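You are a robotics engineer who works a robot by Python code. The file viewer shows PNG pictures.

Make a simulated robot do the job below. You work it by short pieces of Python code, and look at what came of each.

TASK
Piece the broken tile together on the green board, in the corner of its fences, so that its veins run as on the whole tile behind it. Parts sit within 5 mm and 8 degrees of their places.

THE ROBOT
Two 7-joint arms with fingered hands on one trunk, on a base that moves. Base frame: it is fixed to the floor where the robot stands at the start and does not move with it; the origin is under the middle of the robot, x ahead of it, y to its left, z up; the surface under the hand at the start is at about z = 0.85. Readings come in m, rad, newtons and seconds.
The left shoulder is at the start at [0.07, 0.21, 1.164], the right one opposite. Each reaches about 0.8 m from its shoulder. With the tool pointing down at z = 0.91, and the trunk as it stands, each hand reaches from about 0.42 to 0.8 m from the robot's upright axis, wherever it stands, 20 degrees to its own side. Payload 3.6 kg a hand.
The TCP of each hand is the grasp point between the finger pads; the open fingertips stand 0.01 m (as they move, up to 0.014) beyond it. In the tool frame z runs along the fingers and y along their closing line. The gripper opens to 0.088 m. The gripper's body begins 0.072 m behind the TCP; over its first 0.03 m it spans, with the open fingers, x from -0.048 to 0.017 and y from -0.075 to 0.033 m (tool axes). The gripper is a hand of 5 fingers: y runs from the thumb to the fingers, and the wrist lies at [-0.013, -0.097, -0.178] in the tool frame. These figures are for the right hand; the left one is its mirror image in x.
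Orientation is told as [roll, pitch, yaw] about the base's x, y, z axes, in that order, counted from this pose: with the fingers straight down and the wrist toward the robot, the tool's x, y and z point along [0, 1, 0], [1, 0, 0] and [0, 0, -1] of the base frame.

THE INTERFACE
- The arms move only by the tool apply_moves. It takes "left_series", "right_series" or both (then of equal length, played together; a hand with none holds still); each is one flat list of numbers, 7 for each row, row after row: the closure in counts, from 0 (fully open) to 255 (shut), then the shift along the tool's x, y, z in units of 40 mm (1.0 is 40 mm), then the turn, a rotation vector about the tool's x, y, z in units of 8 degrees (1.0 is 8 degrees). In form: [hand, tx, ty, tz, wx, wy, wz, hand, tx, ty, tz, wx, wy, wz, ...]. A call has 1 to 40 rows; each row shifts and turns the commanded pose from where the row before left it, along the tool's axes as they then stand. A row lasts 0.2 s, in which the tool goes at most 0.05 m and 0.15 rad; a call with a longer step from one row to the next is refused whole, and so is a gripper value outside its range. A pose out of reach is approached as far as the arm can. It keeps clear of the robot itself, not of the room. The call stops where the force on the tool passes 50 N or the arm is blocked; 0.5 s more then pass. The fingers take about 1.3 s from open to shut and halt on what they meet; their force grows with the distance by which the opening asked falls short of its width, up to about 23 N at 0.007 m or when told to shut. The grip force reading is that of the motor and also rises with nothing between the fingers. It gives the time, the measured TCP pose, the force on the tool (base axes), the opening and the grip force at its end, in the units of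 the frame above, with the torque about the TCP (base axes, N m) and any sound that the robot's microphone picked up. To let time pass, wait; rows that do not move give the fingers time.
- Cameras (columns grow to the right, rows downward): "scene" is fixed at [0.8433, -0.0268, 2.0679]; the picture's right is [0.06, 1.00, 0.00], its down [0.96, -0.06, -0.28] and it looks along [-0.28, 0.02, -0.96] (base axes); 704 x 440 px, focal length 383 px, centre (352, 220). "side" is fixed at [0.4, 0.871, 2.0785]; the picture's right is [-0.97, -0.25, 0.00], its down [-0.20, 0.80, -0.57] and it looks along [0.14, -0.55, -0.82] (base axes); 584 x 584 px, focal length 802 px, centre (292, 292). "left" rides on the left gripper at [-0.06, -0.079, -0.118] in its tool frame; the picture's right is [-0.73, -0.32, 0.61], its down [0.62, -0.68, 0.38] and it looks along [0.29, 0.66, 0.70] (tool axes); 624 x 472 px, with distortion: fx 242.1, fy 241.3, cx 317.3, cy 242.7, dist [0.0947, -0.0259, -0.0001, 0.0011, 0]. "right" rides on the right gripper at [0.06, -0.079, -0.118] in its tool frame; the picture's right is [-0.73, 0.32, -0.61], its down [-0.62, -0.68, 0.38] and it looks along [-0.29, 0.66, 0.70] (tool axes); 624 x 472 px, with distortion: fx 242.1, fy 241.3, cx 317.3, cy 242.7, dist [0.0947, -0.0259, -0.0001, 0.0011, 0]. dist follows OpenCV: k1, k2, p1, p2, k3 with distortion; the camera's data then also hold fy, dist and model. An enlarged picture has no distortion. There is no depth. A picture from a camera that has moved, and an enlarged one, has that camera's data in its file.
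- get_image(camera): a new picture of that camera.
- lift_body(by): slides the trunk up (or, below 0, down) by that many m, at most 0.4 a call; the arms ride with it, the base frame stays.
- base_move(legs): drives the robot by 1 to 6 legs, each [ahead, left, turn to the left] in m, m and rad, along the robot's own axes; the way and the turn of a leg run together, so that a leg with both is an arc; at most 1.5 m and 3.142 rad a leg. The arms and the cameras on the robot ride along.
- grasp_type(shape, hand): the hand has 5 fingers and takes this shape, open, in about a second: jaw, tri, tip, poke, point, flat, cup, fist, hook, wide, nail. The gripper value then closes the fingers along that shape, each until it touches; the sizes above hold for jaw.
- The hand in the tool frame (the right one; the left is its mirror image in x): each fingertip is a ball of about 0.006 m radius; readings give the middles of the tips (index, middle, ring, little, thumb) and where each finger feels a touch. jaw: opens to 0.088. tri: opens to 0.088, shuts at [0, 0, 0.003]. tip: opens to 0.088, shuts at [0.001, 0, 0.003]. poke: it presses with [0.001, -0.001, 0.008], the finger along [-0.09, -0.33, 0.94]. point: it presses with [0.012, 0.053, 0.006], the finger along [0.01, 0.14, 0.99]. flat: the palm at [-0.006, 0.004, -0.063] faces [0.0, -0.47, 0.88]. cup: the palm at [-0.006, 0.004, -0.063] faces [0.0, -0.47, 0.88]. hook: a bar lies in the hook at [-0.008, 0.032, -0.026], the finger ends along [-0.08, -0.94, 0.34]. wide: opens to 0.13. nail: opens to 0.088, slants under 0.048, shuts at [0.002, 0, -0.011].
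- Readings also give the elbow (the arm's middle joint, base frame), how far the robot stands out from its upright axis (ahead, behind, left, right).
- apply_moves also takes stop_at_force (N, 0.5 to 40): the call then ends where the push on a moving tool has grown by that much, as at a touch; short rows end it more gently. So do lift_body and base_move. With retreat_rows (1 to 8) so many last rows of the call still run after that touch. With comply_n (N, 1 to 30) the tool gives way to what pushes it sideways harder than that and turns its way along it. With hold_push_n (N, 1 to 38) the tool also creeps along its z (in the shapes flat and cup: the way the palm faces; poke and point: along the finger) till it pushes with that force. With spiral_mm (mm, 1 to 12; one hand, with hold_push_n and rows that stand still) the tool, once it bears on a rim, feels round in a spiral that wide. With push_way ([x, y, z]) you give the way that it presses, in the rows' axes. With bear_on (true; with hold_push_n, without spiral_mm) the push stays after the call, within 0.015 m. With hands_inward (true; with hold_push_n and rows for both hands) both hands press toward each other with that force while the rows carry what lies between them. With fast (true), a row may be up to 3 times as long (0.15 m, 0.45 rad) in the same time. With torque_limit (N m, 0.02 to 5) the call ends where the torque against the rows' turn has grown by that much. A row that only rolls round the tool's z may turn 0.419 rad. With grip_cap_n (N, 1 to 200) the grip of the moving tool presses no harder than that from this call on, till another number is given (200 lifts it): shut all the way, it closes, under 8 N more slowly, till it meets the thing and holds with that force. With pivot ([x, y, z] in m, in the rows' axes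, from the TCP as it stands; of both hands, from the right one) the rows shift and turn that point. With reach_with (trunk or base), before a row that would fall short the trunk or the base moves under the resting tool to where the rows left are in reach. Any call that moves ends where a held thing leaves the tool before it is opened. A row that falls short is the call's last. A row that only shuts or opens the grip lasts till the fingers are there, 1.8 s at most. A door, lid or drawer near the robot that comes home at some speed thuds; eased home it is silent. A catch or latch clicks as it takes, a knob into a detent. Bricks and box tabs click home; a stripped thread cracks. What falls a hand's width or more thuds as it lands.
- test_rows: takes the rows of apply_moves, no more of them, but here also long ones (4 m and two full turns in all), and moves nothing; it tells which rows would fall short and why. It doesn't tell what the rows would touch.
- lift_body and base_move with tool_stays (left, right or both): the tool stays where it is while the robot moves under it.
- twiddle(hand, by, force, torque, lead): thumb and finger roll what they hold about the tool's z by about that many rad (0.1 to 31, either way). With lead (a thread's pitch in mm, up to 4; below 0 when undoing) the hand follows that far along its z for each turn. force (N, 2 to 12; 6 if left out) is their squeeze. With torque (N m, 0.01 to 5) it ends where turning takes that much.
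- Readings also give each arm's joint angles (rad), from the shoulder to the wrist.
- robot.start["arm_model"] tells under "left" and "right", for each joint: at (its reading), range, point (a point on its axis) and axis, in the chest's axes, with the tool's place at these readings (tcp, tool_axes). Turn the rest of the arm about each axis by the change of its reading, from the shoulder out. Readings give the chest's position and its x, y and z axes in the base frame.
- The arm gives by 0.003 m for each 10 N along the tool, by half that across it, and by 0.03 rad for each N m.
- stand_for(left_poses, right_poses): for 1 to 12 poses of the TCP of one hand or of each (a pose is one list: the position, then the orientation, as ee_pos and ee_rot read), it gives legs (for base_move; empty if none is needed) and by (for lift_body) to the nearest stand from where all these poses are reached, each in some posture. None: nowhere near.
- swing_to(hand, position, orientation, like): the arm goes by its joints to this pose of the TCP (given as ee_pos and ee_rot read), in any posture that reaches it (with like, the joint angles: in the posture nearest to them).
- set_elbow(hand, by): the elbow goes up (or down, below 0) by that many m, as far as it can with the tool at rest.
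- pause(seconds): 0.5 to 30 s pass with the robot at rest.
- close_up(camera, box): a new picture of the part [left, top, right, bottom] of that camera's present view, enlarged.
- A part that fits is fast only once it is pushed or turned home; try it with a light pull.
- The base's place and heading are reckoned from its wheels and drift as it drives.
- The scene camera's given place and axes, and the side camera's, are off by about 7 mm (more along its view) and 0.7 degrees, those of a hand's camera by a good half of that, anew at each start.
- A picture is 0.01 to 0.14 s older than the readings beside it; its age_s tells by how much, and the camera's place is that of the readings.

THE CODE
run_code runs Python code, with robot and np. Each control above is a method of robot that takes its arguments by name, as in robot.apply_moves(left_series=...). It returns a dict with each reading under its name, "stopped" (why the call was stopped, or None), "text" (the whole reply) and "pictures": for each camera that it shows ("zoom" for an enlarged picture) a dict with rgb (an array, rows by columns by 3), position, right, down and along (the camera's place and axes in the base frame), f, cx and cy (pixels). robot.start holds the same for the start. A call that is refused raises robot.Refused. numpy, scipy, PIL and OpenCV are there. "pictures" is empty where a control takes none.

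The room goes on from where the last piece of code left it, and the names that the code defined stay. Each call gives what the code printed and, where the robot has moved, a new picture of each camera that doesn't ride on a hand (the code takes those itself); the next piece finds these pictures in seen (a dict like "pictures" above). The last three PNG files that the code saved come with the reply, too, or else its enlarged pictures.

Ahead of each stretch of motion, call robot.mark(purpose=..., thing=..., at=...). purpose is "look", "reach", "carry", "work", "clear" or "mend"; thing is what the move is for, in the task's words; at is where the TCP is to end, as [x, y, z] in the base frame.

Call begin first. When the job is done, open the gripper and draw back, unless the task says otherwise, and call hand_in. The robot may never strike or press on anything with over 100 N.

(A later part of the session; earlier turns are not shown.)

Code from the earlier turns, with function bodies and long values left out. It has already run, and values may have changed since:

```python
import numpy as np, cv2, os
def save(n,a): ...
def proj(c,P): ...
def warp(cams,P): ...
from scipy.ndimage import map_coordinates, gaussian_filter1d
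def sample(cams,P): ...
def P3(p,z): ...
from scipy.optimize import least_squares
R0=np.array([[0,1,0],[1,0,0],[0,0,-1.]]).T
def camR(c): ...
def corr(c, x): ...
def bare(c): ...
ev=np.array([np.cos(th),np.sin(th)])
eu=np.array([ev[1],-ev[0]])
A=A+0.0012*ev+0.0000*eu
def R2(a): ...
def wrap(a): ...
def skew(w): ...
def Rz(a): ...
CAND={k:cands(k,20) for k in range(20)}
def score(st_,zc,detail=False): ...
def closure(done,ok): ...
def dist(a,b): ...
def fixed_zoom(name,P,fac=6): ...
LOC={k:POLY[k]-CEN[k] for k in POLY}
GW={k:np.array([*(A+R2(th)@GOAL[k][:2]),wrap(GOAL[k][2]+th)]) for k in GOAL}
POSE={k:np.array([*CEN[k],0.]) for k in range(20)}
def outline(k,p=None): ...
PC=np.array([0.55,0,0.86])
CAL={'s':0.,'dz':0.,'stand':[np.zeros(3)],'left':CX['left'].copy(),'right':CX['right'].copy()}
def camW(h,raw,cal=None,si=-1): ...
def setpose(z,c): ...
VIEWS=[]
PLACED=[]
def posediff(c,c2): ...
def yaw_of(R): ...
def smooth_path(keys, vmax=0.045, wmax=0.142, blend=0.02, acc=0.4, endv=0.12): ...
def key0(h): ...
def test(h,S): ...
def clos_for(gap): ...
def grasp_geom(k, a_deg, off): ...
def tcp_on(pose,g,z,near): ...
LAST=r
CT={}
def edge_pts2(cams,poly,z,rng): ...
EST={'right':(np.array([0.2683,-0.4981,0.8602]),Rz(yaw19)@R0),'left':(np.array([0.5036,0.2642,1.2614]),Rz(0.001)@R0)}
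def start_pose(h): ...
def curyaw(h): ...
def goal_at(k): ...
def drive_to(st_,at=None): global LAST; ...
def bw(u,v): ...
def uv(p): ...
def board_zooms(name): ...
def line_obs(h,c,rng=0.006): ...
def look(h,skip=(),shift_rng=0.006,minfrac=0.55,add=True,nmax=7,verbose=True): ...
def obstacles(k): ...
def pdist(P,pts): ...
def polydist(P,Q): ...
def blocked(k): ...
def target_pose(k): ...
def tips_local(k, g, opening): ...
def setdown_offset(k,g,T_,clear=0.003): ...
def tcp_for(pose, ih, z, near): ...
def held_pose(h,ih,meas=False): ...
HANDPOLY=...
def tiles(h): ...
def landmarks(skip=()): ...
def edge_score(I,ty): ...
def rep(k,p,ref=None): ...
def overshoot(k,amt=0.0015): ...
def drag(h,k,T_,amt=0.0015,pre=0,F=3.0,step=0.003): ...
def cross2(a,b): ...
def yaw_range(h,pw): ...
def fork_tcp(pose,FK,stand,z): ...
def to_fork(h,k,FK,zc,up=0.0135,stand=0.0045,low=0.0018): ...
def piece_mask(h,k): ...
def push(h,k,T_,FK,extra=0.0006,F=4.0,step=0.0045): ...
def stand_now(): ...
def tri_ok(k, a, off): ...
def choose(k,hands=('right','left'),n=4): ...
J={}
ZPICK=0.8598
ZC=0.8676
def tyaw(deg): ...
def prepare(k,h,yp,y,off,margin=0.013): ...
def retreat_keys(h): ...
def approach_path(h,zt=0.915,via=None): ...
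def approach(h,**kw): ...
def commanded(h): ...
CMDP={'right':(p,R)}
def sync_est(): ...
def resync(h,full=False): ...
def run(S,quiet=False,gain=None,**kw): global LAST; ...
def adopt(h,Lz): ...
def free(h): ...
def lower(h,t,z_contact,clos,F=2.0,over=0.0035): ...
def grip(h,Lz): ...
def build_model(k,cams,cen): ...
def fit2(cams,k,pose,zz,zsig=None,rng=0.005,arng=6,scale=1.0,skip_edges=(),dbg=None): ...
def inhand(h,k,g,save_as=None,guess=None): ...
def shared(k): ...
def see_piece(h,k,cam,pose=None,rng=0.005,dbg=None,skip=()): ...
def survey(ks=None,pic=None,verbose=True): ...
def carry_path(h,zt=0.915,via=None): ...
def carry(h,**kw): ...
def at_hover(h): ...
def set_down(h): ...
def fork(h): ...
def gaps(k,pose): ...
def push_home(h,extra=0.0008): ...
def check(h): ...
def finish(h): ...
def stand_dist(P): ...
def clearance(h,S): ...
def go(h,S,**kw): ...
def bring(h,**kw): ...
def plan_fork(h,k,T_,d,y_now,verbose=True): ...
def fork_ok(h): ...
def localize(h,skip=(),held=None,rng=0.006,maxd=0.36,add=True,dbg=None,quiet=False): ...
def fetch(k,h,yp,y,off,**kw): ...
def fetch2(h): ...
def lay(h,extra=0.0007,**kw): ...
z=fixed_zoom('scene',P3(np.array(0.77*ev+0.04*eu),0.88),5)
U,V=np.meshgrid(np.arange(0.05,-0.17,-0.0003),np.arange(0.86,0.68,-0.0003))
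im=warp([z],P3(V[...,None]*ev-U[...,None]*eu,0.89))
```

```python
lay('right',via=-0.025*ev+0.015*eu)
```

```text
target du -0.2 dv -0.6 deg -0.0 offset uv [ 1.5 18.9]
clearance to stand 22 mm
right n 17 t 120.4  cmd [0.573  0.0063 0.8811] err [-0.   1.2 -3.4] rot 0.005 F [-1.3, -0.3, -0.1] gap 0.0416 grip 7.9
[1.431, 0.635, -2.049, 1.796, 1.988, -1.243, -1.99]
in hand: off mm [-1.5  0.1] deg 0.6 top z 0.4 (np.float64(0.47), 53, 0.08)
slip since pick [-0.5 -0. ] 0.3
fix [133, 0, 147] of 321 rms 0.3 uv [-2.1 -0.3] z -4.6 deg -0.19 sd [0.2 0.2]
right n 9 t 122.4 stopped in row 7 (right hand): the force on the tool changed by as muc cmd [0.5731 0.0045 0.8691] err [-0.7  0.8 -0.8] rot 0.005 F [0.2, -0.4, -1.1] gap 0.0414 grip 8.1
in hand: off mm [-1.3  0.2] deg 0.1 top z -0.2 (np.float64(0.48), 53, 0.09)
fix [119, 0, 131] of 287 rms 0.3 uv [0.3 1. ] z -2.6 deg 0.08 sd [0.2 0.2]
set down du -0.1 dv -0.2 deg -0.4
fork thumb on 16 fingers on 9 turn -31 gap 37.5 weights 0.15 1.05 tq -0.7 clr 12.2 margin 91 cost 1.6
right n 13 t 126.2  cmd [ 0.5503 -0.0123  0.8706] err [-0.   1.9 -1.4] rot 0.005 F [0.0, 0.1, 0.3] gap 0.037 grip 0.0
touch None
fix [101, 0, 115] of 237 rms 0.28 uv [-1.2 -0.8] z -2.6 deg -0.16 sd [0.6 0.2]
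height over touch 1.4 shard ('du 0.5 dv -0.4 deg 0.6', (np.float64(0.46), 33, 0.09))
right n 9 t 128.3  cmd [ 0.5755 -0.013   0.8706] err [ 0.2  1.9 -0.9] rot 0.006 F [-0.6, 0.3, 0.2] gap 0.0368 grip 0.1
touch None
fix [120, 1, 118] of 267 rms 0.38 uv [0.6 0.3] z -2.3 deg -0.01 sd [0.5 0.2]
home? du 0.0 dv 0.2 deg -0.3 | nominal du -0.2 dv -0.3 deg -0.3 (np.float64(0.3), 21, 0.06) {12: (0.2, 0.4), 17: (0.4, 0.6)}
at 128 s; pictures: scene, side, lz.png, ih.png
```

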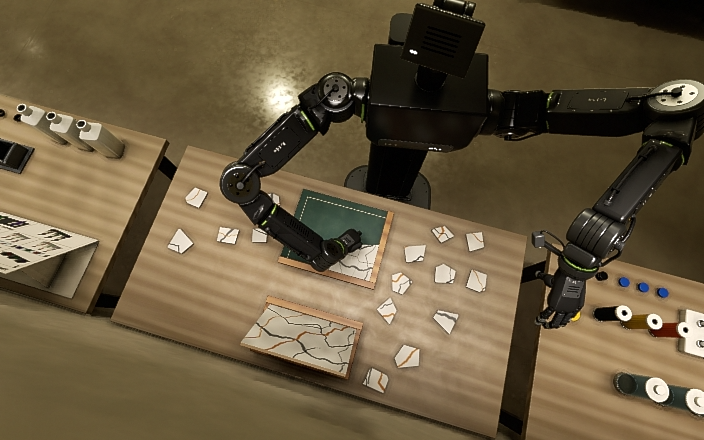

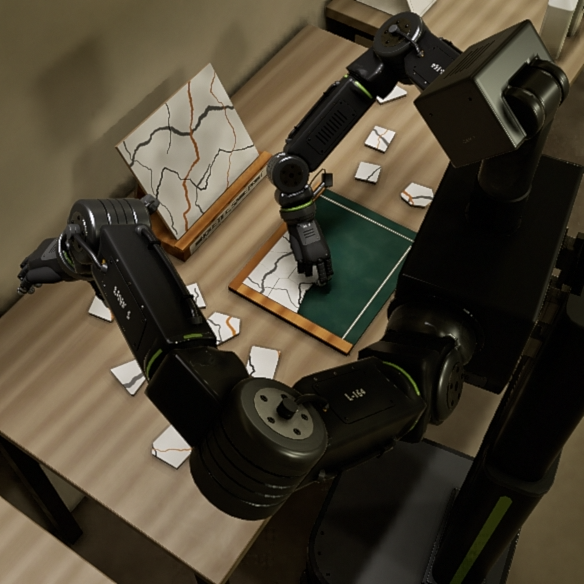

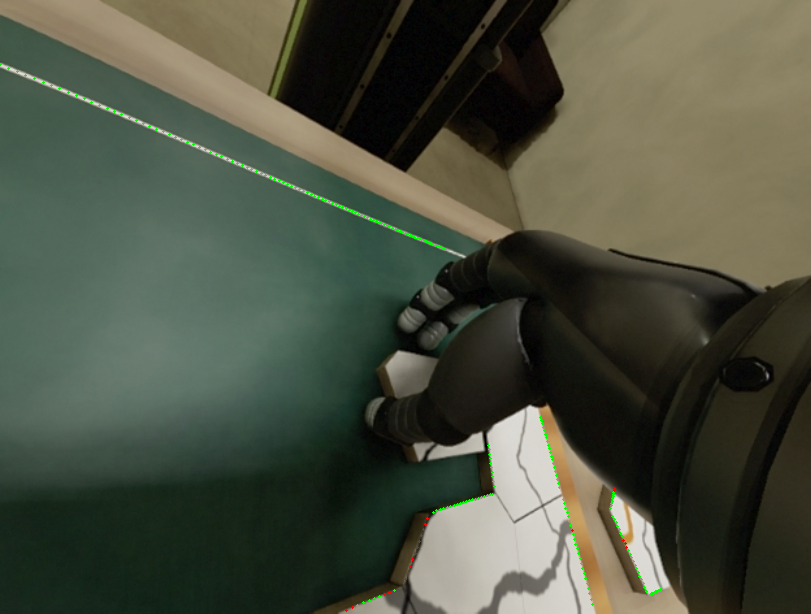

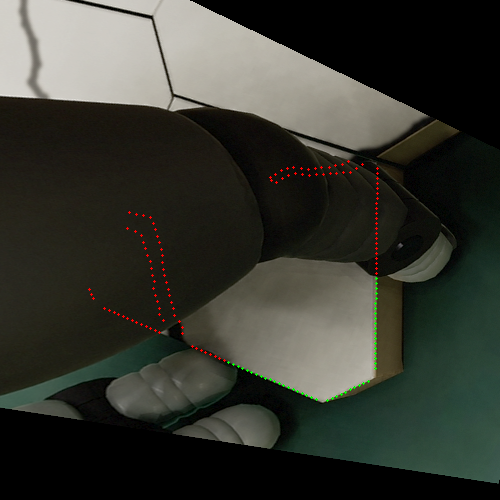

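```python
finish('right')
def carry_path(h,zt=0.915,via=None):
    j=J[h]; k=j['k']; j['T']=target_pose(k); j['off']=setdown_offset(k,j['g'],j['T']); j['SD']=j['T']+[*j['off'],0]
    t=tcp_for(j['SD'],j['ih'][0],ZC+0.016,j['yplace']); free(h); k0=key0(h); a=np.array([*k0[:2],max(k0[2],ZPICK+0.028),k0[3],255]); b=np.array([*t,255]); keys=[k0,a] if a[2]>k0[2]+0.002 else [k0]; bl=[0.012][:len(keys)-1]
    for s_ in(0.15,0.85):
        m=a+(b-a)*s_; m[2]=zt; m[3]=a[3]+(b[3]-a[3])*(0.12 if s_<0.5 else 0.93)
        if via is not None: m[:2]+=via
        keys.append(m); bl.append(0.05)
    keys+=[[*t[:2],ZC+0.03,t[3],255],b]; bl.append(0.012)
    print('target',rep(k,j['T']),'offset uv',(uv(A+j['off'])*1000).round(1))
    return smooth_path(keys,blend=bl)
choose(16); fetch(16,'right',-8,183,0)
```

```text
16 17.8 ('right', -8, 183, 0, 17, np.True_, (3, 0, 2.6, 0.0142, 0.0571, 10, 0))
shard 16 width 57.6 clearance at pick 42 mm
right n 23 t 133.3  cmd [ 0.4198 -0.2584  0.8748] err [-2.4 -0.2 -0.4] rot 0.003 F [0.1, -0.1, 1.1] gap 0.0725 grip 0.0
[1.744, 2.347, -2.503, 2.346, 0.309, -0.628, 0.909]
17 du -0.6 dv -0.2 deg 0.0 moved 0.0 scene (np.float64(1.0), 15, 0.07)
12 du 0.1 dv 0.2 deg -0.0 moved 0.0 scene (np.float64(1.0), 72, 0.07)
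10 du -0.9 dv 0.1 deg -0.0 moved 0.0 scene (np.float64(1.0), 64, 0.07)
11 du -0.5 dv -0.5 deg -0.3 moved 0.4 scene (np.float64(1.0), 63, 0.09)
fix [103, 34, 97] of 242 rms 0.26 uv [1.7 2.5] z -2.8 deg -0.23 sd [0.2 0.4]
shard to pick ('du 0.0 dv -0.1 deg -0.2', (np.float64(0.89), 78, 0.12))
right n 9 t 135.5 stopped in row 8 (right hand): the force on the tool changed by as muc cmd [ 0.4214 -0.2567  0.8602] err [-1.7  0.5 -0.1] rot 0.002 F [-0.4, 0.7, 0.7] gap 0.0728 grip 0.0
right n 1 t 136.9  cmd [ 0.4214 -0.2567  0.8602] err [-1.8  0.3 -0. ] rot 0.002 F [0.4, -0.2, 2.8] gap 0.0526 grip 8.3
[[0.0073, 0.0281, 0.0026], [-0.0085, 0.0297, 0.0057], None, None, [-0.0002, -0.029, 0.0037]]
in hand: off mm [-0.5 -1.7] deg -0.1 top z 0.6 (np.float64(0.68), 64, 0.11)
at 137 s; pictures: scene, side, b.png, ih.png
```

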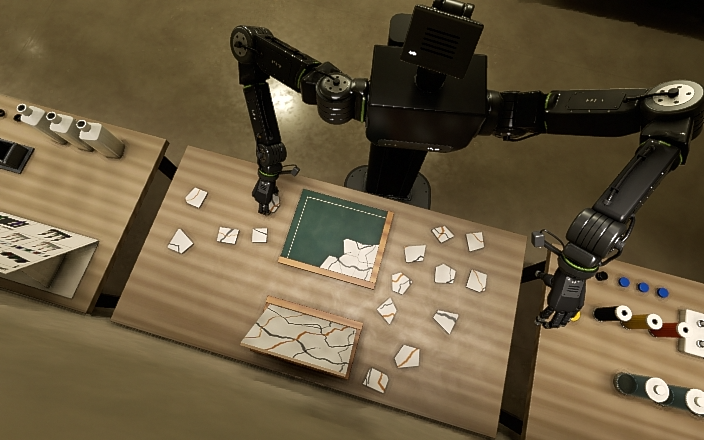

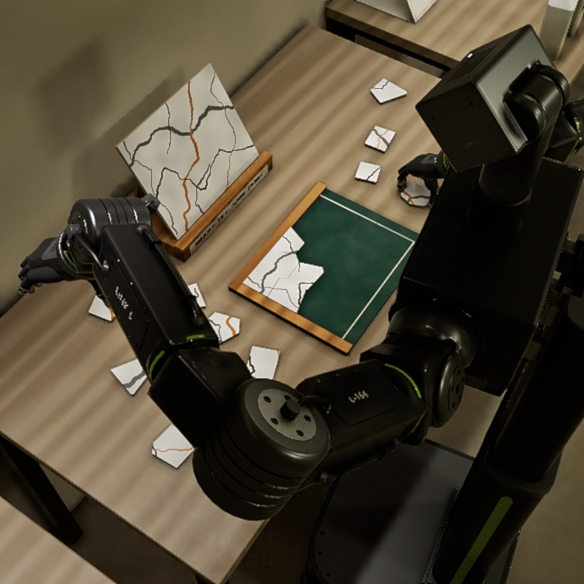

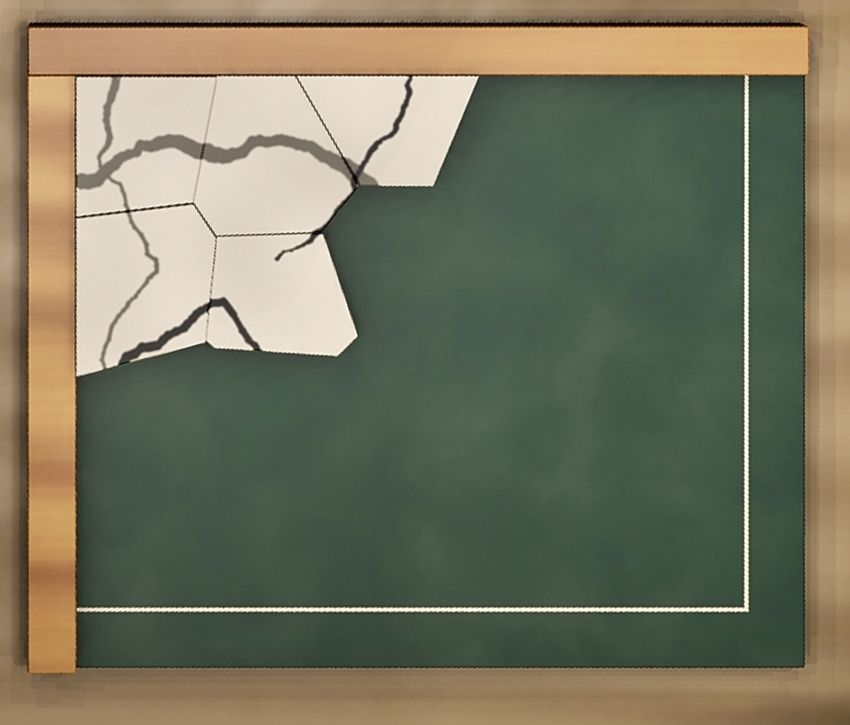

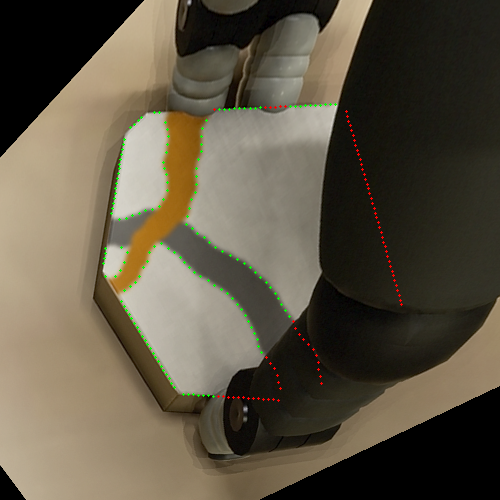

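```python
lay('right')
```

```text
target du -1.1 dv -0.5 deg -0.1 offset uv [10.5 19.3]
right n 27 t 144.5  cmd [ 0.5668 -0.055   0.8836] err [-0.4 -2.2  0.4] rot 0.008 F [0.7, -0.1, -1.3] gap 0.0525 grip 8.3
[1.457, 0.801, -2.053, 1.829, -1.196, 1.34, 1.004]
in hand: off mm [-0.8 -2.4] deg 0.1 top z 0.9 (np.float64(0.63), 54, 0.12)
slip since pick [-0.3 -0.6] 0.2
fix [142, 32, 139] of 340 rms 0.26 uv [ 0.2 -0.5] z -1.9 deg -0.3 sd [0.1 0.2]
right n 9 t 146.6 stopped in row 8 (right hand): the force on the tool changed by as muc cmd [ 0.5665 -0.0559  0.8683] err [-0.1  0.2  0.2] rot 0.005 F [-0.4, -0.5, -0.5] gap 0.0525 grip 7.6
in hand: off mm [-0.6 -2.4] deg 0.1 top z 0.7 (np.float64(0.62), 53, 0.11)
fix [141, 21, 114] of 297 rms 0.22 uv [-1.2  0.6] z -1.9 deg -0.18 sd [0.1 0.2]
set down du -0.8 dv -0.0 deg 0.1
fork thumb on 1 fingers on 0 turn -20 gap 46.4 weights 0.41 1.13 tq -0.4 clr 9.4 margin 67 cost 1.1
right n 12 t 150.3  cmd [ 0.547  -0.0745  0.8698] err [-0.3  1.1 -1.7] rot 0.002 F [0.4, -0.2, 0.2] gap 0.0464 grip 0.1
touch None
fix [48, 0, 30] of 228 rms 1.62 uv [-0.3  0.1] z -1.2 deg -0.0 sd [0.4 0.3]
height over touch 2.1 shard ('du -0.3 dv 1.1 deg 0.1', (np.float64(0.37), 37, 0.2))
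halted
at 150 s; pictures: scene, side, lz.png, ih.png
```

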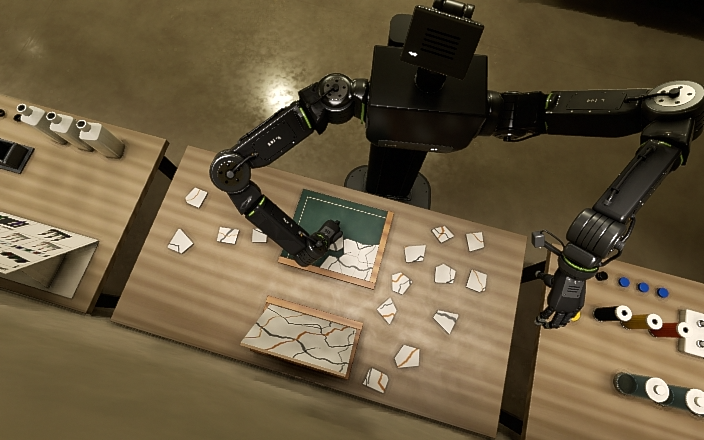

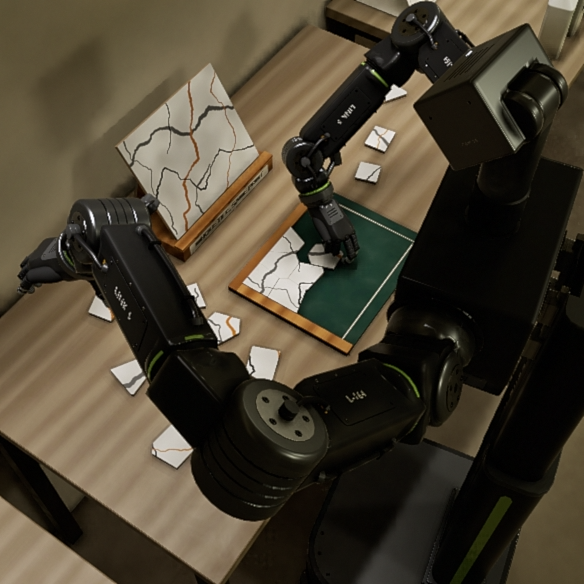

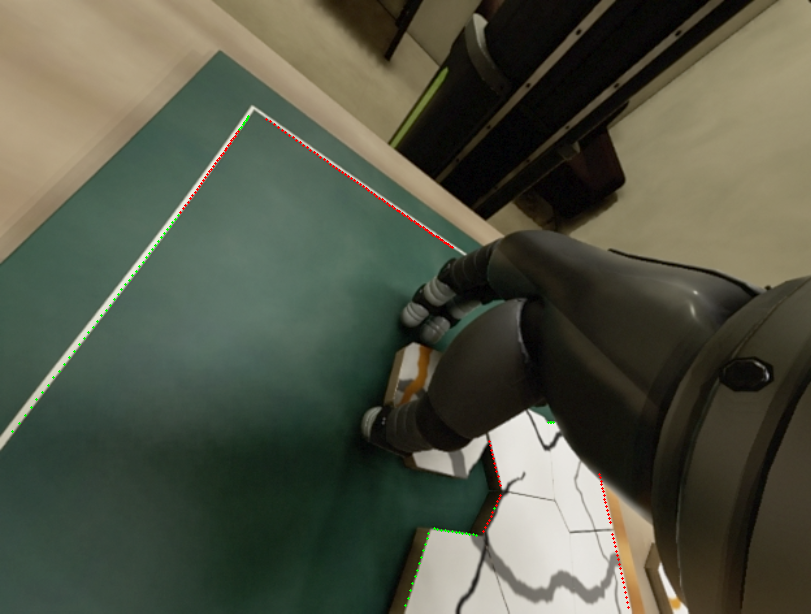

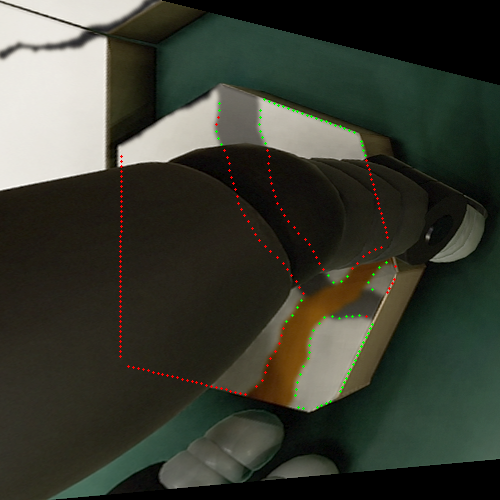

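```python
CAL['stand']=[np.append(t,0.)[:4] for t in CAL['stand']]
def b2w(p,cal=None,si=-1):
    cal=cal or CAL; t=cal['stand'][si]
    return PC+(1+cal['s'])*(np.asarray(p)-PC)@Rz(t[2]).T+[t[0],t[1],cal['dz']+t[3]]
def w2b(p):
    t=CAL['stand'][-1]
    return PC+((np.asarray(p)-PC-[t[0],t[1],CAL['dz']+t[3]])@Rz(t[2]))/(1+CAL['s'])
def calibrate(verbose=True):
    ns=len(CAL['stand'])
    def un(x): return {'s':x[0],'dz':x[1],'left':x[2:8],'right':x[8:14],'stand':list(x[14:].reshape(ns,4))}
    N=np.diag([0.001**2]*3+[0.0025**2]*3); Ls=[np.linalg.cholesky(np.linalg.inv(v['cov']+N)).T for v in VIEWS]
    pr=np.array([0.004,0.004]+([.003]*3+[np.radians(.3)]*3)*2+[0.005,0.005,0.007,0.001]+[0.05,0.05,0.1,0.001]*(ns-1))
    def f(x):
        cal=un(x); return np.concatenate([L@posediff(camW(v['h'],v['raw'],cal,v['si']),v['cam']) for v,L in zip(VIEWS,Ls)]+[x/pr])
    x0=np.concatenate([[CAL['s'],CAL['dz']],CAL['left'],CAL['right'],np.ravel(CAL['stand'])])
    s=least_squares(f,x0,x_scale=0.001,loss='soft_l1',f_scale=2.5); CAL.update(un(s.x)); sd=np.sqrt(np.diag(np.linalg.inv(s.jac.T@s.jac)))
    if verbose:
        print('scale %.4f(%.4f) dz %.4f(%.4f)'%(s.x[0],sd[0],s.x[1],sd[1]),'stand',(s.x[-4:]*1000).round(1),(sd[-4:]*1000).round(1))
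        print('L',(s.x[2:8]*1000).round(1),(sd[2:8]*1000).round(1)); print('R',(s.x[8:14]*1000).round(1),(sd[8:14]*1000).round(1))
        print('res',[np.sqrt((r**2).mean()).round(1).item() for r in f(s.x)[:6*len(VIEWS)].reshape(-1,6)])
print([round(float((v['cam']['position']-camW(v['h'],v['raw'],CAL,v['si'])['position'])[2]*1000),1) for v in VIEWS])
calibrate()
def localize(h,skip=(),held=None,rng=0.006,maxd=0.36,add=True,dbg=None,quiet=False):
    raw=robot.get_image(camera=h)['pictures'][h]; c=camW(h,raw); Zs=tiles(h); Q,N,Ty=landmarks(skip)
    ct=corr(CT[h],CAL[h]); Rc=Rz(CAL['stand'][-1][2])@CMDP[h][1]@R0.T; pc=b2w(CMDP[h][0])+Rc@ct['position']*(1+CAL['s'])
    cc_=dict(c); cc_['position']=pc; cc_['right'],cc_['down'],cc_['along']=(Rc@camR(ct)).T; dd=posediff(c,cc_)
    if np.abs(dd[:3]).max()<0.005 and np.abs(dd[3:]).max()<0.02: c=corr(c,dd*[.3,.3,.3,.5,.5,.5])
    d=Q-c['position']; zz=d@c['along']; ok=(zz>0.03)&(np.hypot(d@c['right'],d@c['down'])<1.55*zz)&(np.linalg.norm(d,axis=1)<maxd)
    px=proj(c,Q); ok&=(px>5).all(1)&(px[:,0]<619)&(px[:,1]<467)
    hp=HANDPOLY.copy()
    if h=='left': hp[:,0]=634-hp[:,0]
    masks=[hp.astype(np.float32)]
    if held is not None:
        k,ih=held; P=LOC[k]*1.06@R2(ih[0][2]).T+ih[0][:2]
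        masks.append(cv2.convexHull(proj(ct,np.vstack([P3(P,ih[1]),P3(P,ih[1]-0.009)])).astype(np.float32)))
    for m in masks: ok&=np.array([cv2.pointPolygonTest(m,(float(u),float(v)),False)<0 if o else False for (u,v),o in zip(px,ok)])
    Q,N,Ty=Q[ok],N[ok],Ty[ok]; ts=np.arange(-rng*1.42-0.005,rng*1.42+0.005,0.0001)
    if len(Q)<15: print('too few marks in view'); return None
    I=sample([setpose(z,c) for z in Zs],Q[:,None]+P3(ts[None,:,None]*N[:,None],0)); Sc=np.zeros(I.shape[:2])
    for ty in('white','fence','piece'):
        if (Ty==ty).any(): Sc[Ty==ty]=edge_score(I[Ty==ty],ty)
    nanm=gaussian_filter1d(np.isnan(I).any(2).astype(float),8,axis=1)>1e-3; Sc[nanm]=0; Sc[:,:16]=0; Sc[:,-16:]=0
    Sb=gaussian_filter1d(np.clip(Sc,0,1),4,axis=1); rr=np.linalg.norm(Q-c['position'],axis=1); w=1/np.maximum(rr,0.15)**2*np.where(Ty=='white',0.3,1)
    D=np.array([(a,b) for a in np.arange(-rng,rng+1e-6,0.0003) for b in np.arange(-rng,rng+1e-6,0.0003)]); rad=np.einsum('ij,ij->i',(Q-c['position'])[:,:2],N)/(c['position'][2]-Q[:,2]); best=-1
    for dz_ in np.arange(-0.0035,0.0026,0.0005):
        idx=np.clip(np.round((D@N.T-dz_*rad-ts[0])/0.0001).astype(int),0,len(ts)-1); sc_=(Sb[np.arange(len(Q))[None],idx]*w).sum(1)*(1-0.15*(D**2).sum(1)/rng**2-0.08*(dz_/0.003)**2)
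        if sc_.max()>best: best=sc_.max(); dl=D[sc_.argmax()]; dzb=dz_
    pred=N@dl-dzb*rad; sig=np.array([0.004]*3+[0.004]*3); x=np.zeros(6); x[:3]=np.array([*-dl,dzb])@camR(c)
    for win in(0.0016,0.0012,0.0009,0.0007):
        pts=[];sel=[]
        for j in range(len(Q)):
            m=np.where(np.abs(ts-pred[j])<win*max(1,rr[j]/0.18))[0]
            if len(m)<3: continue
            i=m[Sc[j,m].argmax()]
            if Sc[j,i]<0.3 or i in(m[0],m[-1]): continue
            hw=12 if Ty[j]=='white' else 5; ww=np.clip(Sc[j,i-hw:i+hw+1]-0.5*Sc[j,i],0,None); pts.append(Q[j]+[*(N[j]*(ww@ts[i-hw:i+hw+1])/ww.sum()),0]); sel.append(j)
        if len(sel)<12: print('too few marks'); return None
        ry=(np.array(pts)-c['position'])@camR(c); sg=np.where(Ty[sel]=='fence',0.0005,0.0003)*np.maximum(rr[sel],0.15)/0.15
        def f(x):
            cm=corr(c,x); d=ry@camR(cm).T; t=(Q[sel,2]-cm['position'][2])/d[:,2]; P=cm['position'][:2]+t[:,None]*d[:,:2]
            return np.concatenate([np.einsum('ij,ij->i',P-Q[sel,:2],N[sel])/sg,3*x/sig,[3*(cm['position'][2]-c['position'][2]+0.0005)/0.0015]])
        s=least_squares(f,x,loss='soft_l1',x_scale=0.001); x=s.x; c2=corr(c,x)
        d=((Q-c2['position'])@camR(c2))@camR(c).T; Pq=c['position']+d*((Q[:,2]-c['position'][2])/d[:,2])[:,None]; pred=np.einsum('ij,ij->i',(Pq-Q)[:,:2],N)
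    Jm=s.jac; cov=np.linalg.inv(Jm.T@Jm)*9; Jd=Jm[:-7]; covd=np.linalg.inv(Jd.T@Jd/9+np.eye(6)/0.05**2); rms=np.sqrt(np.mean(f(x)[:-7]**2))
    Rw=camR(c2)@camR(ct).T; pw=c2['position']-Rw@ct['position']*(1+CAL['s'])
    tcpc=-ct['position']@camR(ct); Jt=camR(c2)@np.hstack([np.eye(3),-skew(tcpc)]); Cb=np.stack([eu,-ev])@(Jt@cov@Jt.T)[:2,:2]@np.stack([eu,-ev]).T
    e=pw-b2w(EST[h][0]); yw=np.arctan2(Rw[1,0],Rw[0,0]); ey=wrap(yw-CAL['stand'][-1][2]-yaw_of(EST[h][1]))
    if not quiet: print('fix',[int((Ty[sel]==t).sum()) for t in('white','fence','piece')],'of',len(Q),'rms',rms.round(2),'uv',(uv(A+e[:2])*1000).round(1),'z',round(e[2]*1000,1),'deg',np.degrees(ey).round(2),'sd',(np.sqrt(np.diag(Cb))*1000).round(1))
    if add and rms<0.5: VIEWS.append(dict(h=h,raw=bare(raw),cam=bare(c2),cov=covd,si=len(CAL['stand'])-1))
    if dbg:
        im=cv2.resize(np.clip(255*(raw['rgb']/255.)**0.7,0,255).astype(np.uint8),None,fx=1.3,fy=1.3); ss=set(sel)
        for j,q in enumerate(proj(c2,Q)*1.3): cv2.circle(im,(int(q[0]),int(q[1])),1,(0,255,0) if j in ss else(255,0,0),-1)
        save(dbg,im)
    return dict(p=pw,yaw=yw,e=e,ey=ey,cam=c2,sd=np.sqrt(np.diag(Cb))*(1 if rms<0.7 else 5),rms=rms)
j=J['right']; j['Lz']=localize('right',skip=[16],held=piece_mask('right',16),dbg='lz.png'); res=see_piece('right',16,j['Lz']['cam']); print(rep(16,res[0],j['SD']),res[2:],(j['Lz']['p'][2]-j['zv'])*1000); POSE[16]=res[0]
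if fork_ok('right'): push_home('right',0.0007)
```

```text
[0.1, -0.6, -0.4, 1.1, -0.5, -0.3, 0.2, -0.8, -0.8, -0.4, 0.6, 0.5, 1.0, -0.2, 0.6, 1.3, -1.0, 0.8, 0.0, -0.0, 0.3, -0.7, 0.4]
scale -0.0057(0.0016) dz 0.0016(0.0021) stand [-1.5  0.8 -1.6  0.2] [0.4 0.4 1.6 0.8]
L [-1.2  1.6 -2.   2.1  3.6  0.6] [1.6 1.3 1.6 1.9 1.9 1.9]
R [ 2.4  3.7  1.  -5.2 -9.3 -3.7] [1.2 0.8 1.4 1.2 0.9 1.2]
res [0.3, 0.4, 0.4, 0.5, 0.3, 0.3, 0.4, 0.6, 0.6, 0.3, 0.3, 0.5, 0.6, 0.2, 0.3, 0.6, 0.6, 0.5, 0.5, 0.2, 0.4, 0.6, 0.4]
fix [146, 0, 65] of 227 rms 0.23 uv [-0.8  0.1] z -2.4 deg 0.01 sd [0.1 0.2]
du -0.8 dv 0.8 deg 0.1 (np.float64(0.4), 39, 0.11) 0.8820343657266472
right n 10 t 152.7  cmd [ 0.5755 -0.0653  0.8698] err [ 1.1 -0.4 -1.1] rot 0.001 F [-1.6, 0.0, 0.2] gap 0.0472 grip 0.0
touch [None, [-0.0087, 0.0257, 0.0034], None, None, None]
fix [161, 21, 146] of 341 rms 0.23 uv [ 0.7 -1.2] z -3.0 deg 0.11 sd [0.1 0.1]
home? du 1.4 dv 0.6 deg -3.1 | nominal du 0.3 dv 0.1 deg -3.2 (np.float64(0.61), 42, 0.12) {11: (0.2, 2.3), 17: (1.3, 2.7), 10: (-0.2, 1.4)}
at 153 s; pictures: scene, side, lz.png, ih.png
```

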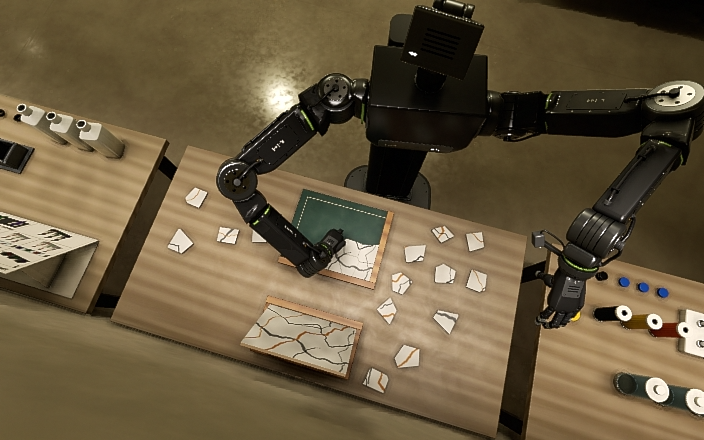

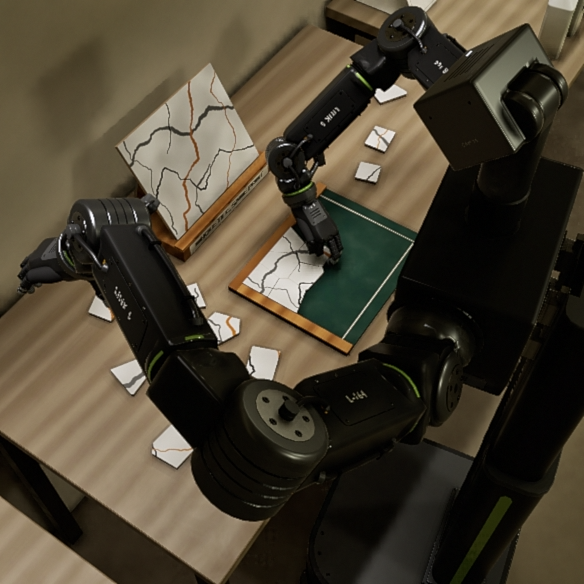

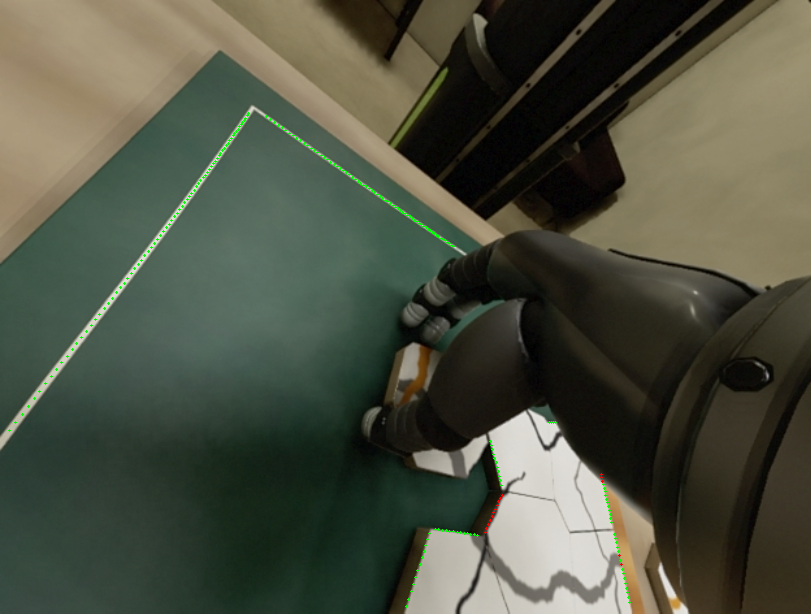

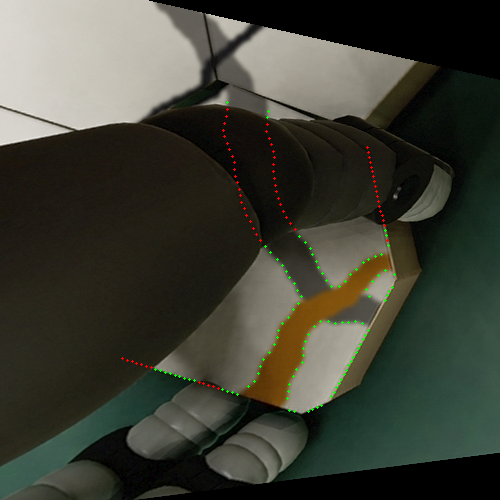

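```python
def fork_state(h):
    j=J[h]; k=j['k']; FK=j['FK']; Lz=j['Lz']; e=np.array([np.cos(Lz['yaw']),np.sin(Lz['yaw'])]); l=np.array([-e[1],e[0]]); sp=FK['gap']/2+0.006
    balls=np.array([Lz['p'][:2]-e*sp,Lz['p'][:2]+e*sp+0.0072*l,Lz['p'][:2]+e*sp-0.0072*l]); d=pdist(outline(k),balls); dT=pdist(outline(k,j['T']),balls)
    return d[0],d[1:].min(),dT[0],dT[1:].min()
print(np.round(np.array(fork_state('right'))*1000,1))
def nudge(h,rt,rf,F=3.0):
    j=J[h]; FK=j['FK']; Rm=R2(j['T'][2]); d=np.linalg.solve(-np.stack([Rm@FK['nt'],Rm@FK['nf']]),[rt,rf])@R2(CAL['stand'][-1][2]); k0=key0(h); n=max(2,int(np.ceil(np.linalg.norm(d)/0.0009)))
    r=run({h:np.array([[*(k0[:2]+d*i/n),*k0[2:]] for i in range(1,n+1)])},stop_at_force=F); print('touch',r.get(h+'_touch')); res=check(h); print(np.round(np.array(fork_state(h))*1000,1)); return res
```

```text
[5.4 3.6 6.5 4.2]
at 153 s; pictures: none, as the robot has not moved
```

```python
nudge('right',0.0021,0.0)
```

```text
right n 3 t 153.5  cmd [ 0.5761 -0.0629  0.8698] err [-0.7 -1.4 -0.8] rot 0.001 F [-1.1, -0.9, -0.3] gap 0.0468 grip 0.0
touch [None, [-0.0092, 0.0248, 0.0031], None, None, [-0.0044, -0.0272, 0.003]]
fix [161, 21, 147] of 343 rms 0.25 uv [ 2.6 -0.6] z -2.5 deg 0.11 sd [0.1 0.1]
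home? du 1.3 dv 0.5 deg -3.0 | nominal du 0.2 dv 0.1 deg -3.1 (np.float64(0.61), 40, 0.12) {11: (0.2, 2.3), 17: (1.3, 2.7), 10: (-0.2, 1.4)}
[4.6 4.4 5.6 4.9]
at 154 s; pictures: scene, side, ih.png
```

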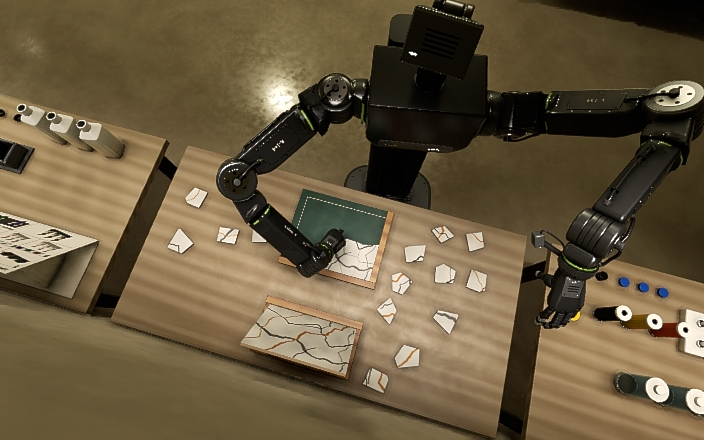

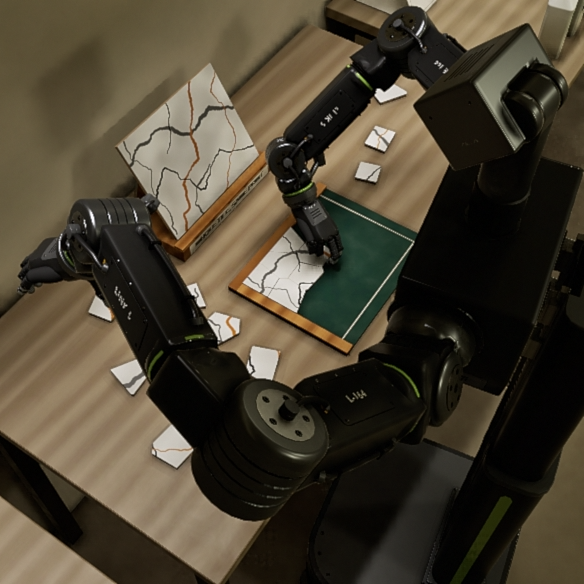

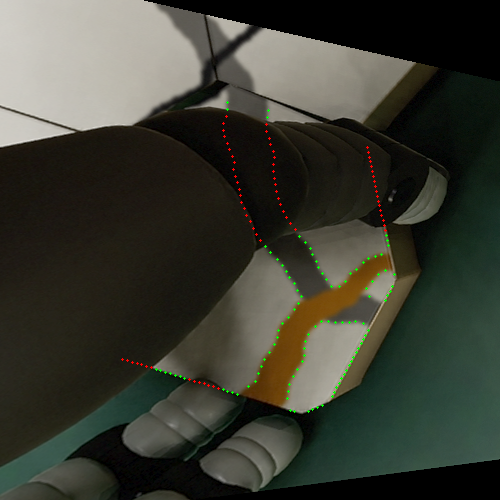

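```python
nudge('right',0.002,0.0,F=4.0)
```

```text
right n 3 t 154.8  cmd [ 0.5766 -0.0607  0.8698] err [ 0.2 -1.9 -0.5] rot 0.001 F [-0.4, -1.2, -0.7] gap 0.0476 grip 0.0
touch [None, [-0.0087, 0.0243, 0.0033], None, None, [-0.0026, -0.027, 0.003]]
fix [158, 8, 149] of 326 rms 0.25 uv [ 1.8 -0.8] z -2.1 deg 0.09 sd [0.1 0.2]
home? du -0.0 dv 0.2 deg -0.8 | nominal du -1.1 dv -0.3 deg -0.9 (np.float64(0.61), 41, 0.12) {11: (-0.1, 0.3), 17: (0.4, 0.8), 10: (0.1, 0.5)}
[3.2 4.6 3.1 4.7]
at 155 s; pictures: scene, side, ih.png
```

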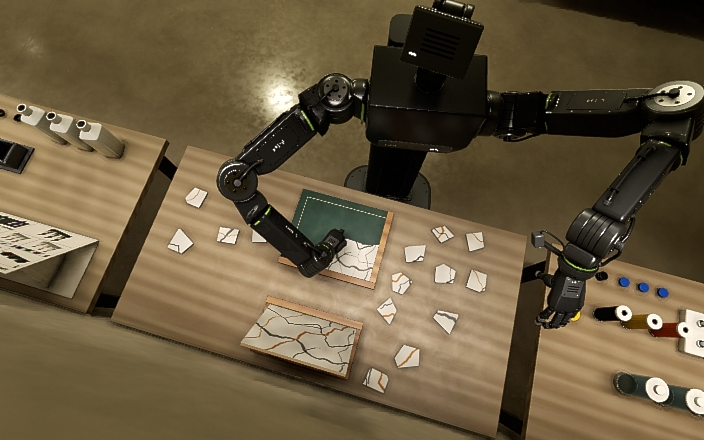

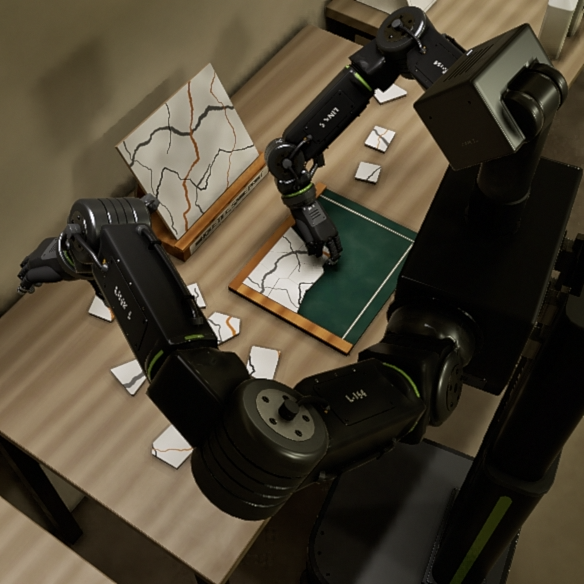

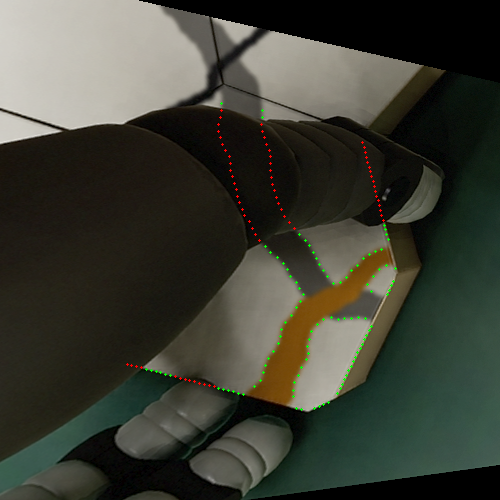

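```python
finish('right')
YAWS={}
for k in range(20):
    md=min(c[2] for c in CAND[k]); ys=[]
    for c in CAND[k]:
        if c[2]<=max(13,md+1) and c[3]>=0.008:
            for o in(-360,-180,0,180):
                if tri_ok(k,c[0]+o,c[1] if o%360==0 else -c[1]): ys.append(c[0]+o)
    YAWS[k]=np.array(ys)
ST=[];SC=[]
for X in np.arange(0.08,0.29,0.02):
    for Y in np.arange(-0.05,0.4,0.03):
        for hd in range(-30,31,5):
            ST.append((round(float(X),3),round(float(Y),3),hd,1.25)); SC.append(score((X,Y,hd),1.25))
sn=stand_now(); ST.append((*[float(v) for v in sn],1.25)); SC.append(score(sn,1.25)); SC=np.array(SC); STa=np.array(ST,float)
print(score(sn,1.25,True)[1])
for mg in(5,10,15,20):
    ok=SC>=mg; states={closure(PLACED,ok[-1]):[(0,[ST[-1]])]}
    for depth in range(1,4):
        new={}
        for dn,lst in states.items():
            cache={}
            for i in range(len(ST)):
                key=ok[i].tobytes()
                if key not in cache: cache[key]=closure(dn,ok[i])
                c=cache[key]
                if len(c)<=len(dn): continue
                cost,path=min(((l[0]+dist(l[1][-1],STa[i]),l[1]) for l in lst),key=lambda t:t[0])
                new.setdefault(c,[]).append((cost,path+[ST[i]]))
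        big=sorted(new,key=lambda s:-len(s))[:25]; states={s:sorted(new[s])[:8] for s in big}
        if len(big[0])==20:
            print(mg,depth)
            for cost,path in states[big[0]][:3]:
                dn=frozenset(PLACED); txt=[]
                for p in path:
                    i=ST.index(p); c=closure(dn,ok[i]); txt.append((np.round(p[:3],2).tolist(),sorted(c-dn))); dn=c
                print('  ',round(cost,2),txt)
            break
```

```text
{1: ('left', 12, -168, -68), 2: ('left', 67, -96, 8), 3: ('left', -37, -183, 14), 4: ('left', -6, -90, 40), 5: ('left', -91, -90, 75), 6: ('left', -12, -186, -5), 7: ('left', -78, -99, 59), 10: ('right', 202, 174, 22), 8: ('right', 100, 168, 6), 9: ('right', 151, 105, 33), 11: ('right', 66, 171, 23), 12: ('right', -57, 183, 52), 15: ('right', -79, 183, 1), 16: ('right', 0, 192, 25), 17: ('right', -47, 186, 26), 19: ('right', -24, 174, 29)}
5 2
   0.2 [([0.19, 0.28, 9.88], [3, 5, 9]), ([0.22, 0.22, -5.0], [0, 1, 6]), ([0.16, 0.22, -5.0], [2, 4, 7, 8, 13, 14, 15, 18])]
   0.2 [([0.19, 0.28, 9.88], [3, 5, 9]), ([0.2, 0.19, -5.0], [0, 1, 6, 7]), ([0.16, 0.19, -5.0], [2, 4, 8, 13, 14, 15, 18])]
   0.21 [([0.19, 0.28, 9.88], [3, 5, 9]), ([0.22, 0.22, -5.0], [0, 1, 6]), ([0.16, 0.19, -5.0], [2, 4, 7, 8, 13, 14, 15, 18])]
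10 2
   0.21 [([0.19, 0.28, 9.88], [3, 5, 9]), ([0.2, 0.19, -5.0], [0, 1, 6, 7]), ([0.16, 0.16, -5.0], [2, 4, 8, 13, 14, 15, 18])]
   0.23 [([0.19, 0.28, 9.88], [3, 5, 9]), ([0.2, 0.19, -5.0], [0, 1, 6, 7]), ([0.14, 0.16, -5.0], [2, 4, 8, 13, 14, 15, 18])]
   0.23 [([0.19, 0.28, 9.88], [3, 5, 9]), ([0.2, 0.19, -5.0], [0, 1, 6, 7]), ([0.16, 0.13, -5.0], [2, 4, 8, 13, 14, 15, 18])]
15 2
   0.25 [([0.19, 0.28, 9.88], [5, 9]), ([0.22, 0.16, 0.0], [0, 1]), ([0.14, 0.13, 0.0], [2, 3, 4, 6, 7, 8, 13, 14, 15, 18])]
   0.26 [([0.19, 0.28, 9.88], [5, 9]), ([0.22, 0.22, -10.0], [0, 1]), ([0.14, 0.16, -10.0], [2, 3, 4, 6, 7, 8, 13, 14, 15, 18])]
   0.27 [([0.19, 0.28, 9.88], [5, 9]), ([0.22, 0.19, -5.0], [0, 1]), ([0.14, 0.13, -5.0], [2, 3, 4, 6, 7, 8, 13, 14, 15, 18])]
20 2
   0.31 [([0.19, 0.28, 9.88], [5, 9]), ([0.24, 0.19, -5.0], [0, 1]), ([0.14, 0.1, -5.0], [2, 3, 4, 6, 7, 8, 13, 14, 15, 18])]
   0.31 [([0.19, 0.28, 9.88], [5, 9]), ([0.24, 0.16, 0.0], [0, 1]), ([0.12, 0.1, 0.0], [2, 3, 4, 6, 7, 8, 13, 14, 15, 18])]
   0.31 [([0.19, 0.28, 9.88], [5, 9]), ([0.24, 0.16, 0.0], [0, 1]), ([0.14, 0.07, 0.0], [2, 3, 4, 6, 7, 8, 13, 14, 15, 18])]
at 155 s; pictures: none, as the robot has not moved
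```

```python
def dry(k,h,yp,y,off,fork_turn=0,**kw):
    # test approach and carry together, coarsely, from the present pose
    g=grasp_geom(k,y,off); tp=tcp_on(POSE[k],g,ZPICK,tyaw(yp)); tq=tcp_on(GW[k]+[*(-0.015*ev+0.01*eu),0],g,ZC,tyaw(y)); k0=key0(h)
    K=[[*k0[:2],0.915,k0[3],0],[*tp[:2],0.915,tp[3],0],[*tp,0],[*tp[:2],0.915,tp[3],0],[*tq[:2],0.915,tq[3],0],[*tq,0],[*tq[:3],tq[3]+np.radians(fork_turn),0]]
    S=[k0]
    for a in K:
        n=int(np.ceil(abs(a[3]-S[-1][3])/1.5+1e-6)); b=np.array(S[-1])
        S+=[b+(np.array(a)-b)*i/n for i in range(1,n+1)]
    return len(S)-1,test(h,np.array(S[1:]))
print(np.round(LAST['right_joint angles'],2))
for a in[(5,'right',95,96,0,35),(5,'right',179,180,0,-35),(9,'right',142,96,0,35),(5,'left',-85,-84,0,-35),(3,'left',-40,-186,0,35)]: print(a,dry(*a))
```

```text
[ 1.45  0.86 -2.08  1.78 -1.1   1.17  1.14]
(5, 'right', 95, 96, 0, 35) (7, 'every row is in reach')
(5, 'right', 179, 180, 0, -35) (7, 'right hand would fall short: row 2, 3, 4 (row 2: joint 2, 6 at its end (1 is at the shoulder); short by 0.008 m and 0.0 rad; another posture of the arm reaches the last pose; with reach_with the robot looks for a place from which the rows are in reach)')
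(9, 'right', 142, 96, 0, 35) (7, 'every row is in reach')
(5, 'left', -85, -84, 0, -35) (8, 'left hand would fall short: row 4, 5, 6, 7, 8 (row 4: joint 1, 2 at its end (1 is at the shoulder); short by 0.047 m and 0.0 rad; another posture of the arm reaches the last pose; with reach_with the robot looks for a place from which the rows are in reach)')
(3, 'left', -40, -186, 0, 35) (8, 'left hand would fall short: row 2, 3, 4, 5, 6, 7, 8 (row 2: joint 1, 2 at its end (1 is at the shoulder); short by 0.208 m and 0.646 rad; another posture of the arm reaches the last pose; with reach_with the robot looks for a place from which the rows are in reach)')
at 155 s; pictures: scene, side
```

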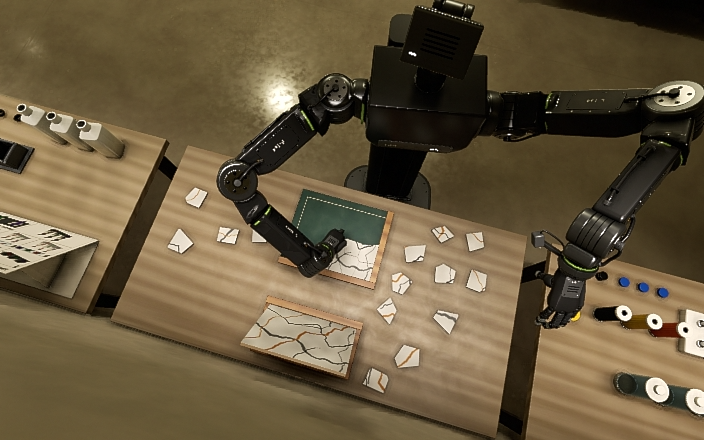

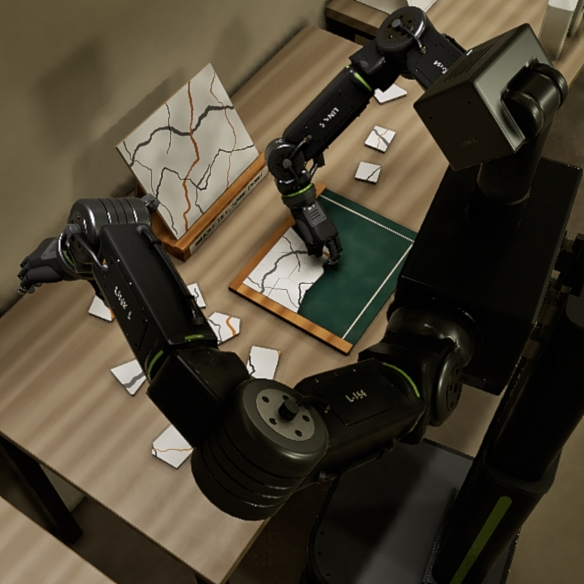

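```python
def push_home(h,extra=0.0016):
    j=J[h]; k=j['k']; adopt(h,j['Lz']); r=push(h,k,j['T'],j['FK'],extra); print('touch',r.get(h+'_touch'))
    POSE[k]=j['T'].copy(); res=check(h)
    if res: print('pads',np.round(np.array(fork_state(h))*1000,1))
    return res
def lay(h,extra=0.0015,**kw):
    if bring(h,**kw) and fork_ok(h): return push_home(h,extra)
    print('halted')
fetch(5,'right',95,96,0)
```

```text
shard 5 width 60.5 clearance at pick 23 mm
right n 13 t 158.7  cmd [0.6938 0.2914 0.8748] err [ 1.9  0.  -1.4] rot 0.002 F [0.0, -0.1, -0.3] gap 0.0738 grip 0.1
[1.702, -0.23, -2.471, 1.466, -1.115, 0.031, 3.018]
12 du 0.1 dv 0.3 deg -0.0 moved 0.1 side (np.float64(1.0), 72, 0.09)
10 du -0.9 dv 0.1 deg 0.0 moved 0.0 scene (np.float64(1.0), 58, 0.07)
11 du -0.6 dv 1.5 deg -0.5 moved 2.0 side (np.float64(1.0), 37, 0.04)
16 du -0.6 dv 1.5 deg -1.0 moved 1.9 scene (np.float64(1.0), 64, 0.07)
fix [0, 0, 361] of 384 rms 0.3 uv [-2.2 -3.3] z -4.3 deg -0.04 sd [0.1 0.1]
shard to pick ('du 0.0 dv 0.0 deg -0.1', (np.float64(0.52), 64, 0.09))
right n 9 t 160.8 stopped in row 8 (right hand): the force on the tool changed by as muc cmd [0.6904 0.2895 0.8602] err [ 0.9  0.8 -0.4] rot 0.003 F [-0.3, -0.1, 0.6] gap 0.0737 grip 0.1
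right n 1 t 162.5  cmd [0.6904 0.2895 0.8602] err [ 0.5  0.7 -0.4] rot 0.003 F [0.2, 0.8, -0.1] gap 0.0548 grip 7.7
[[0.0069, 0.0324, 0.0035], [-0.0071, 0.0312, 0.004], None, None, [0.0003, -0.0297, 0.0013]]
in hand: off mm [ 0.1 -0.3] deg 0.3 top z 0.7 (np.float64(0.42), 51, 0.09)
at 162 s; pictures: scene, side, b.png, ih.png
```

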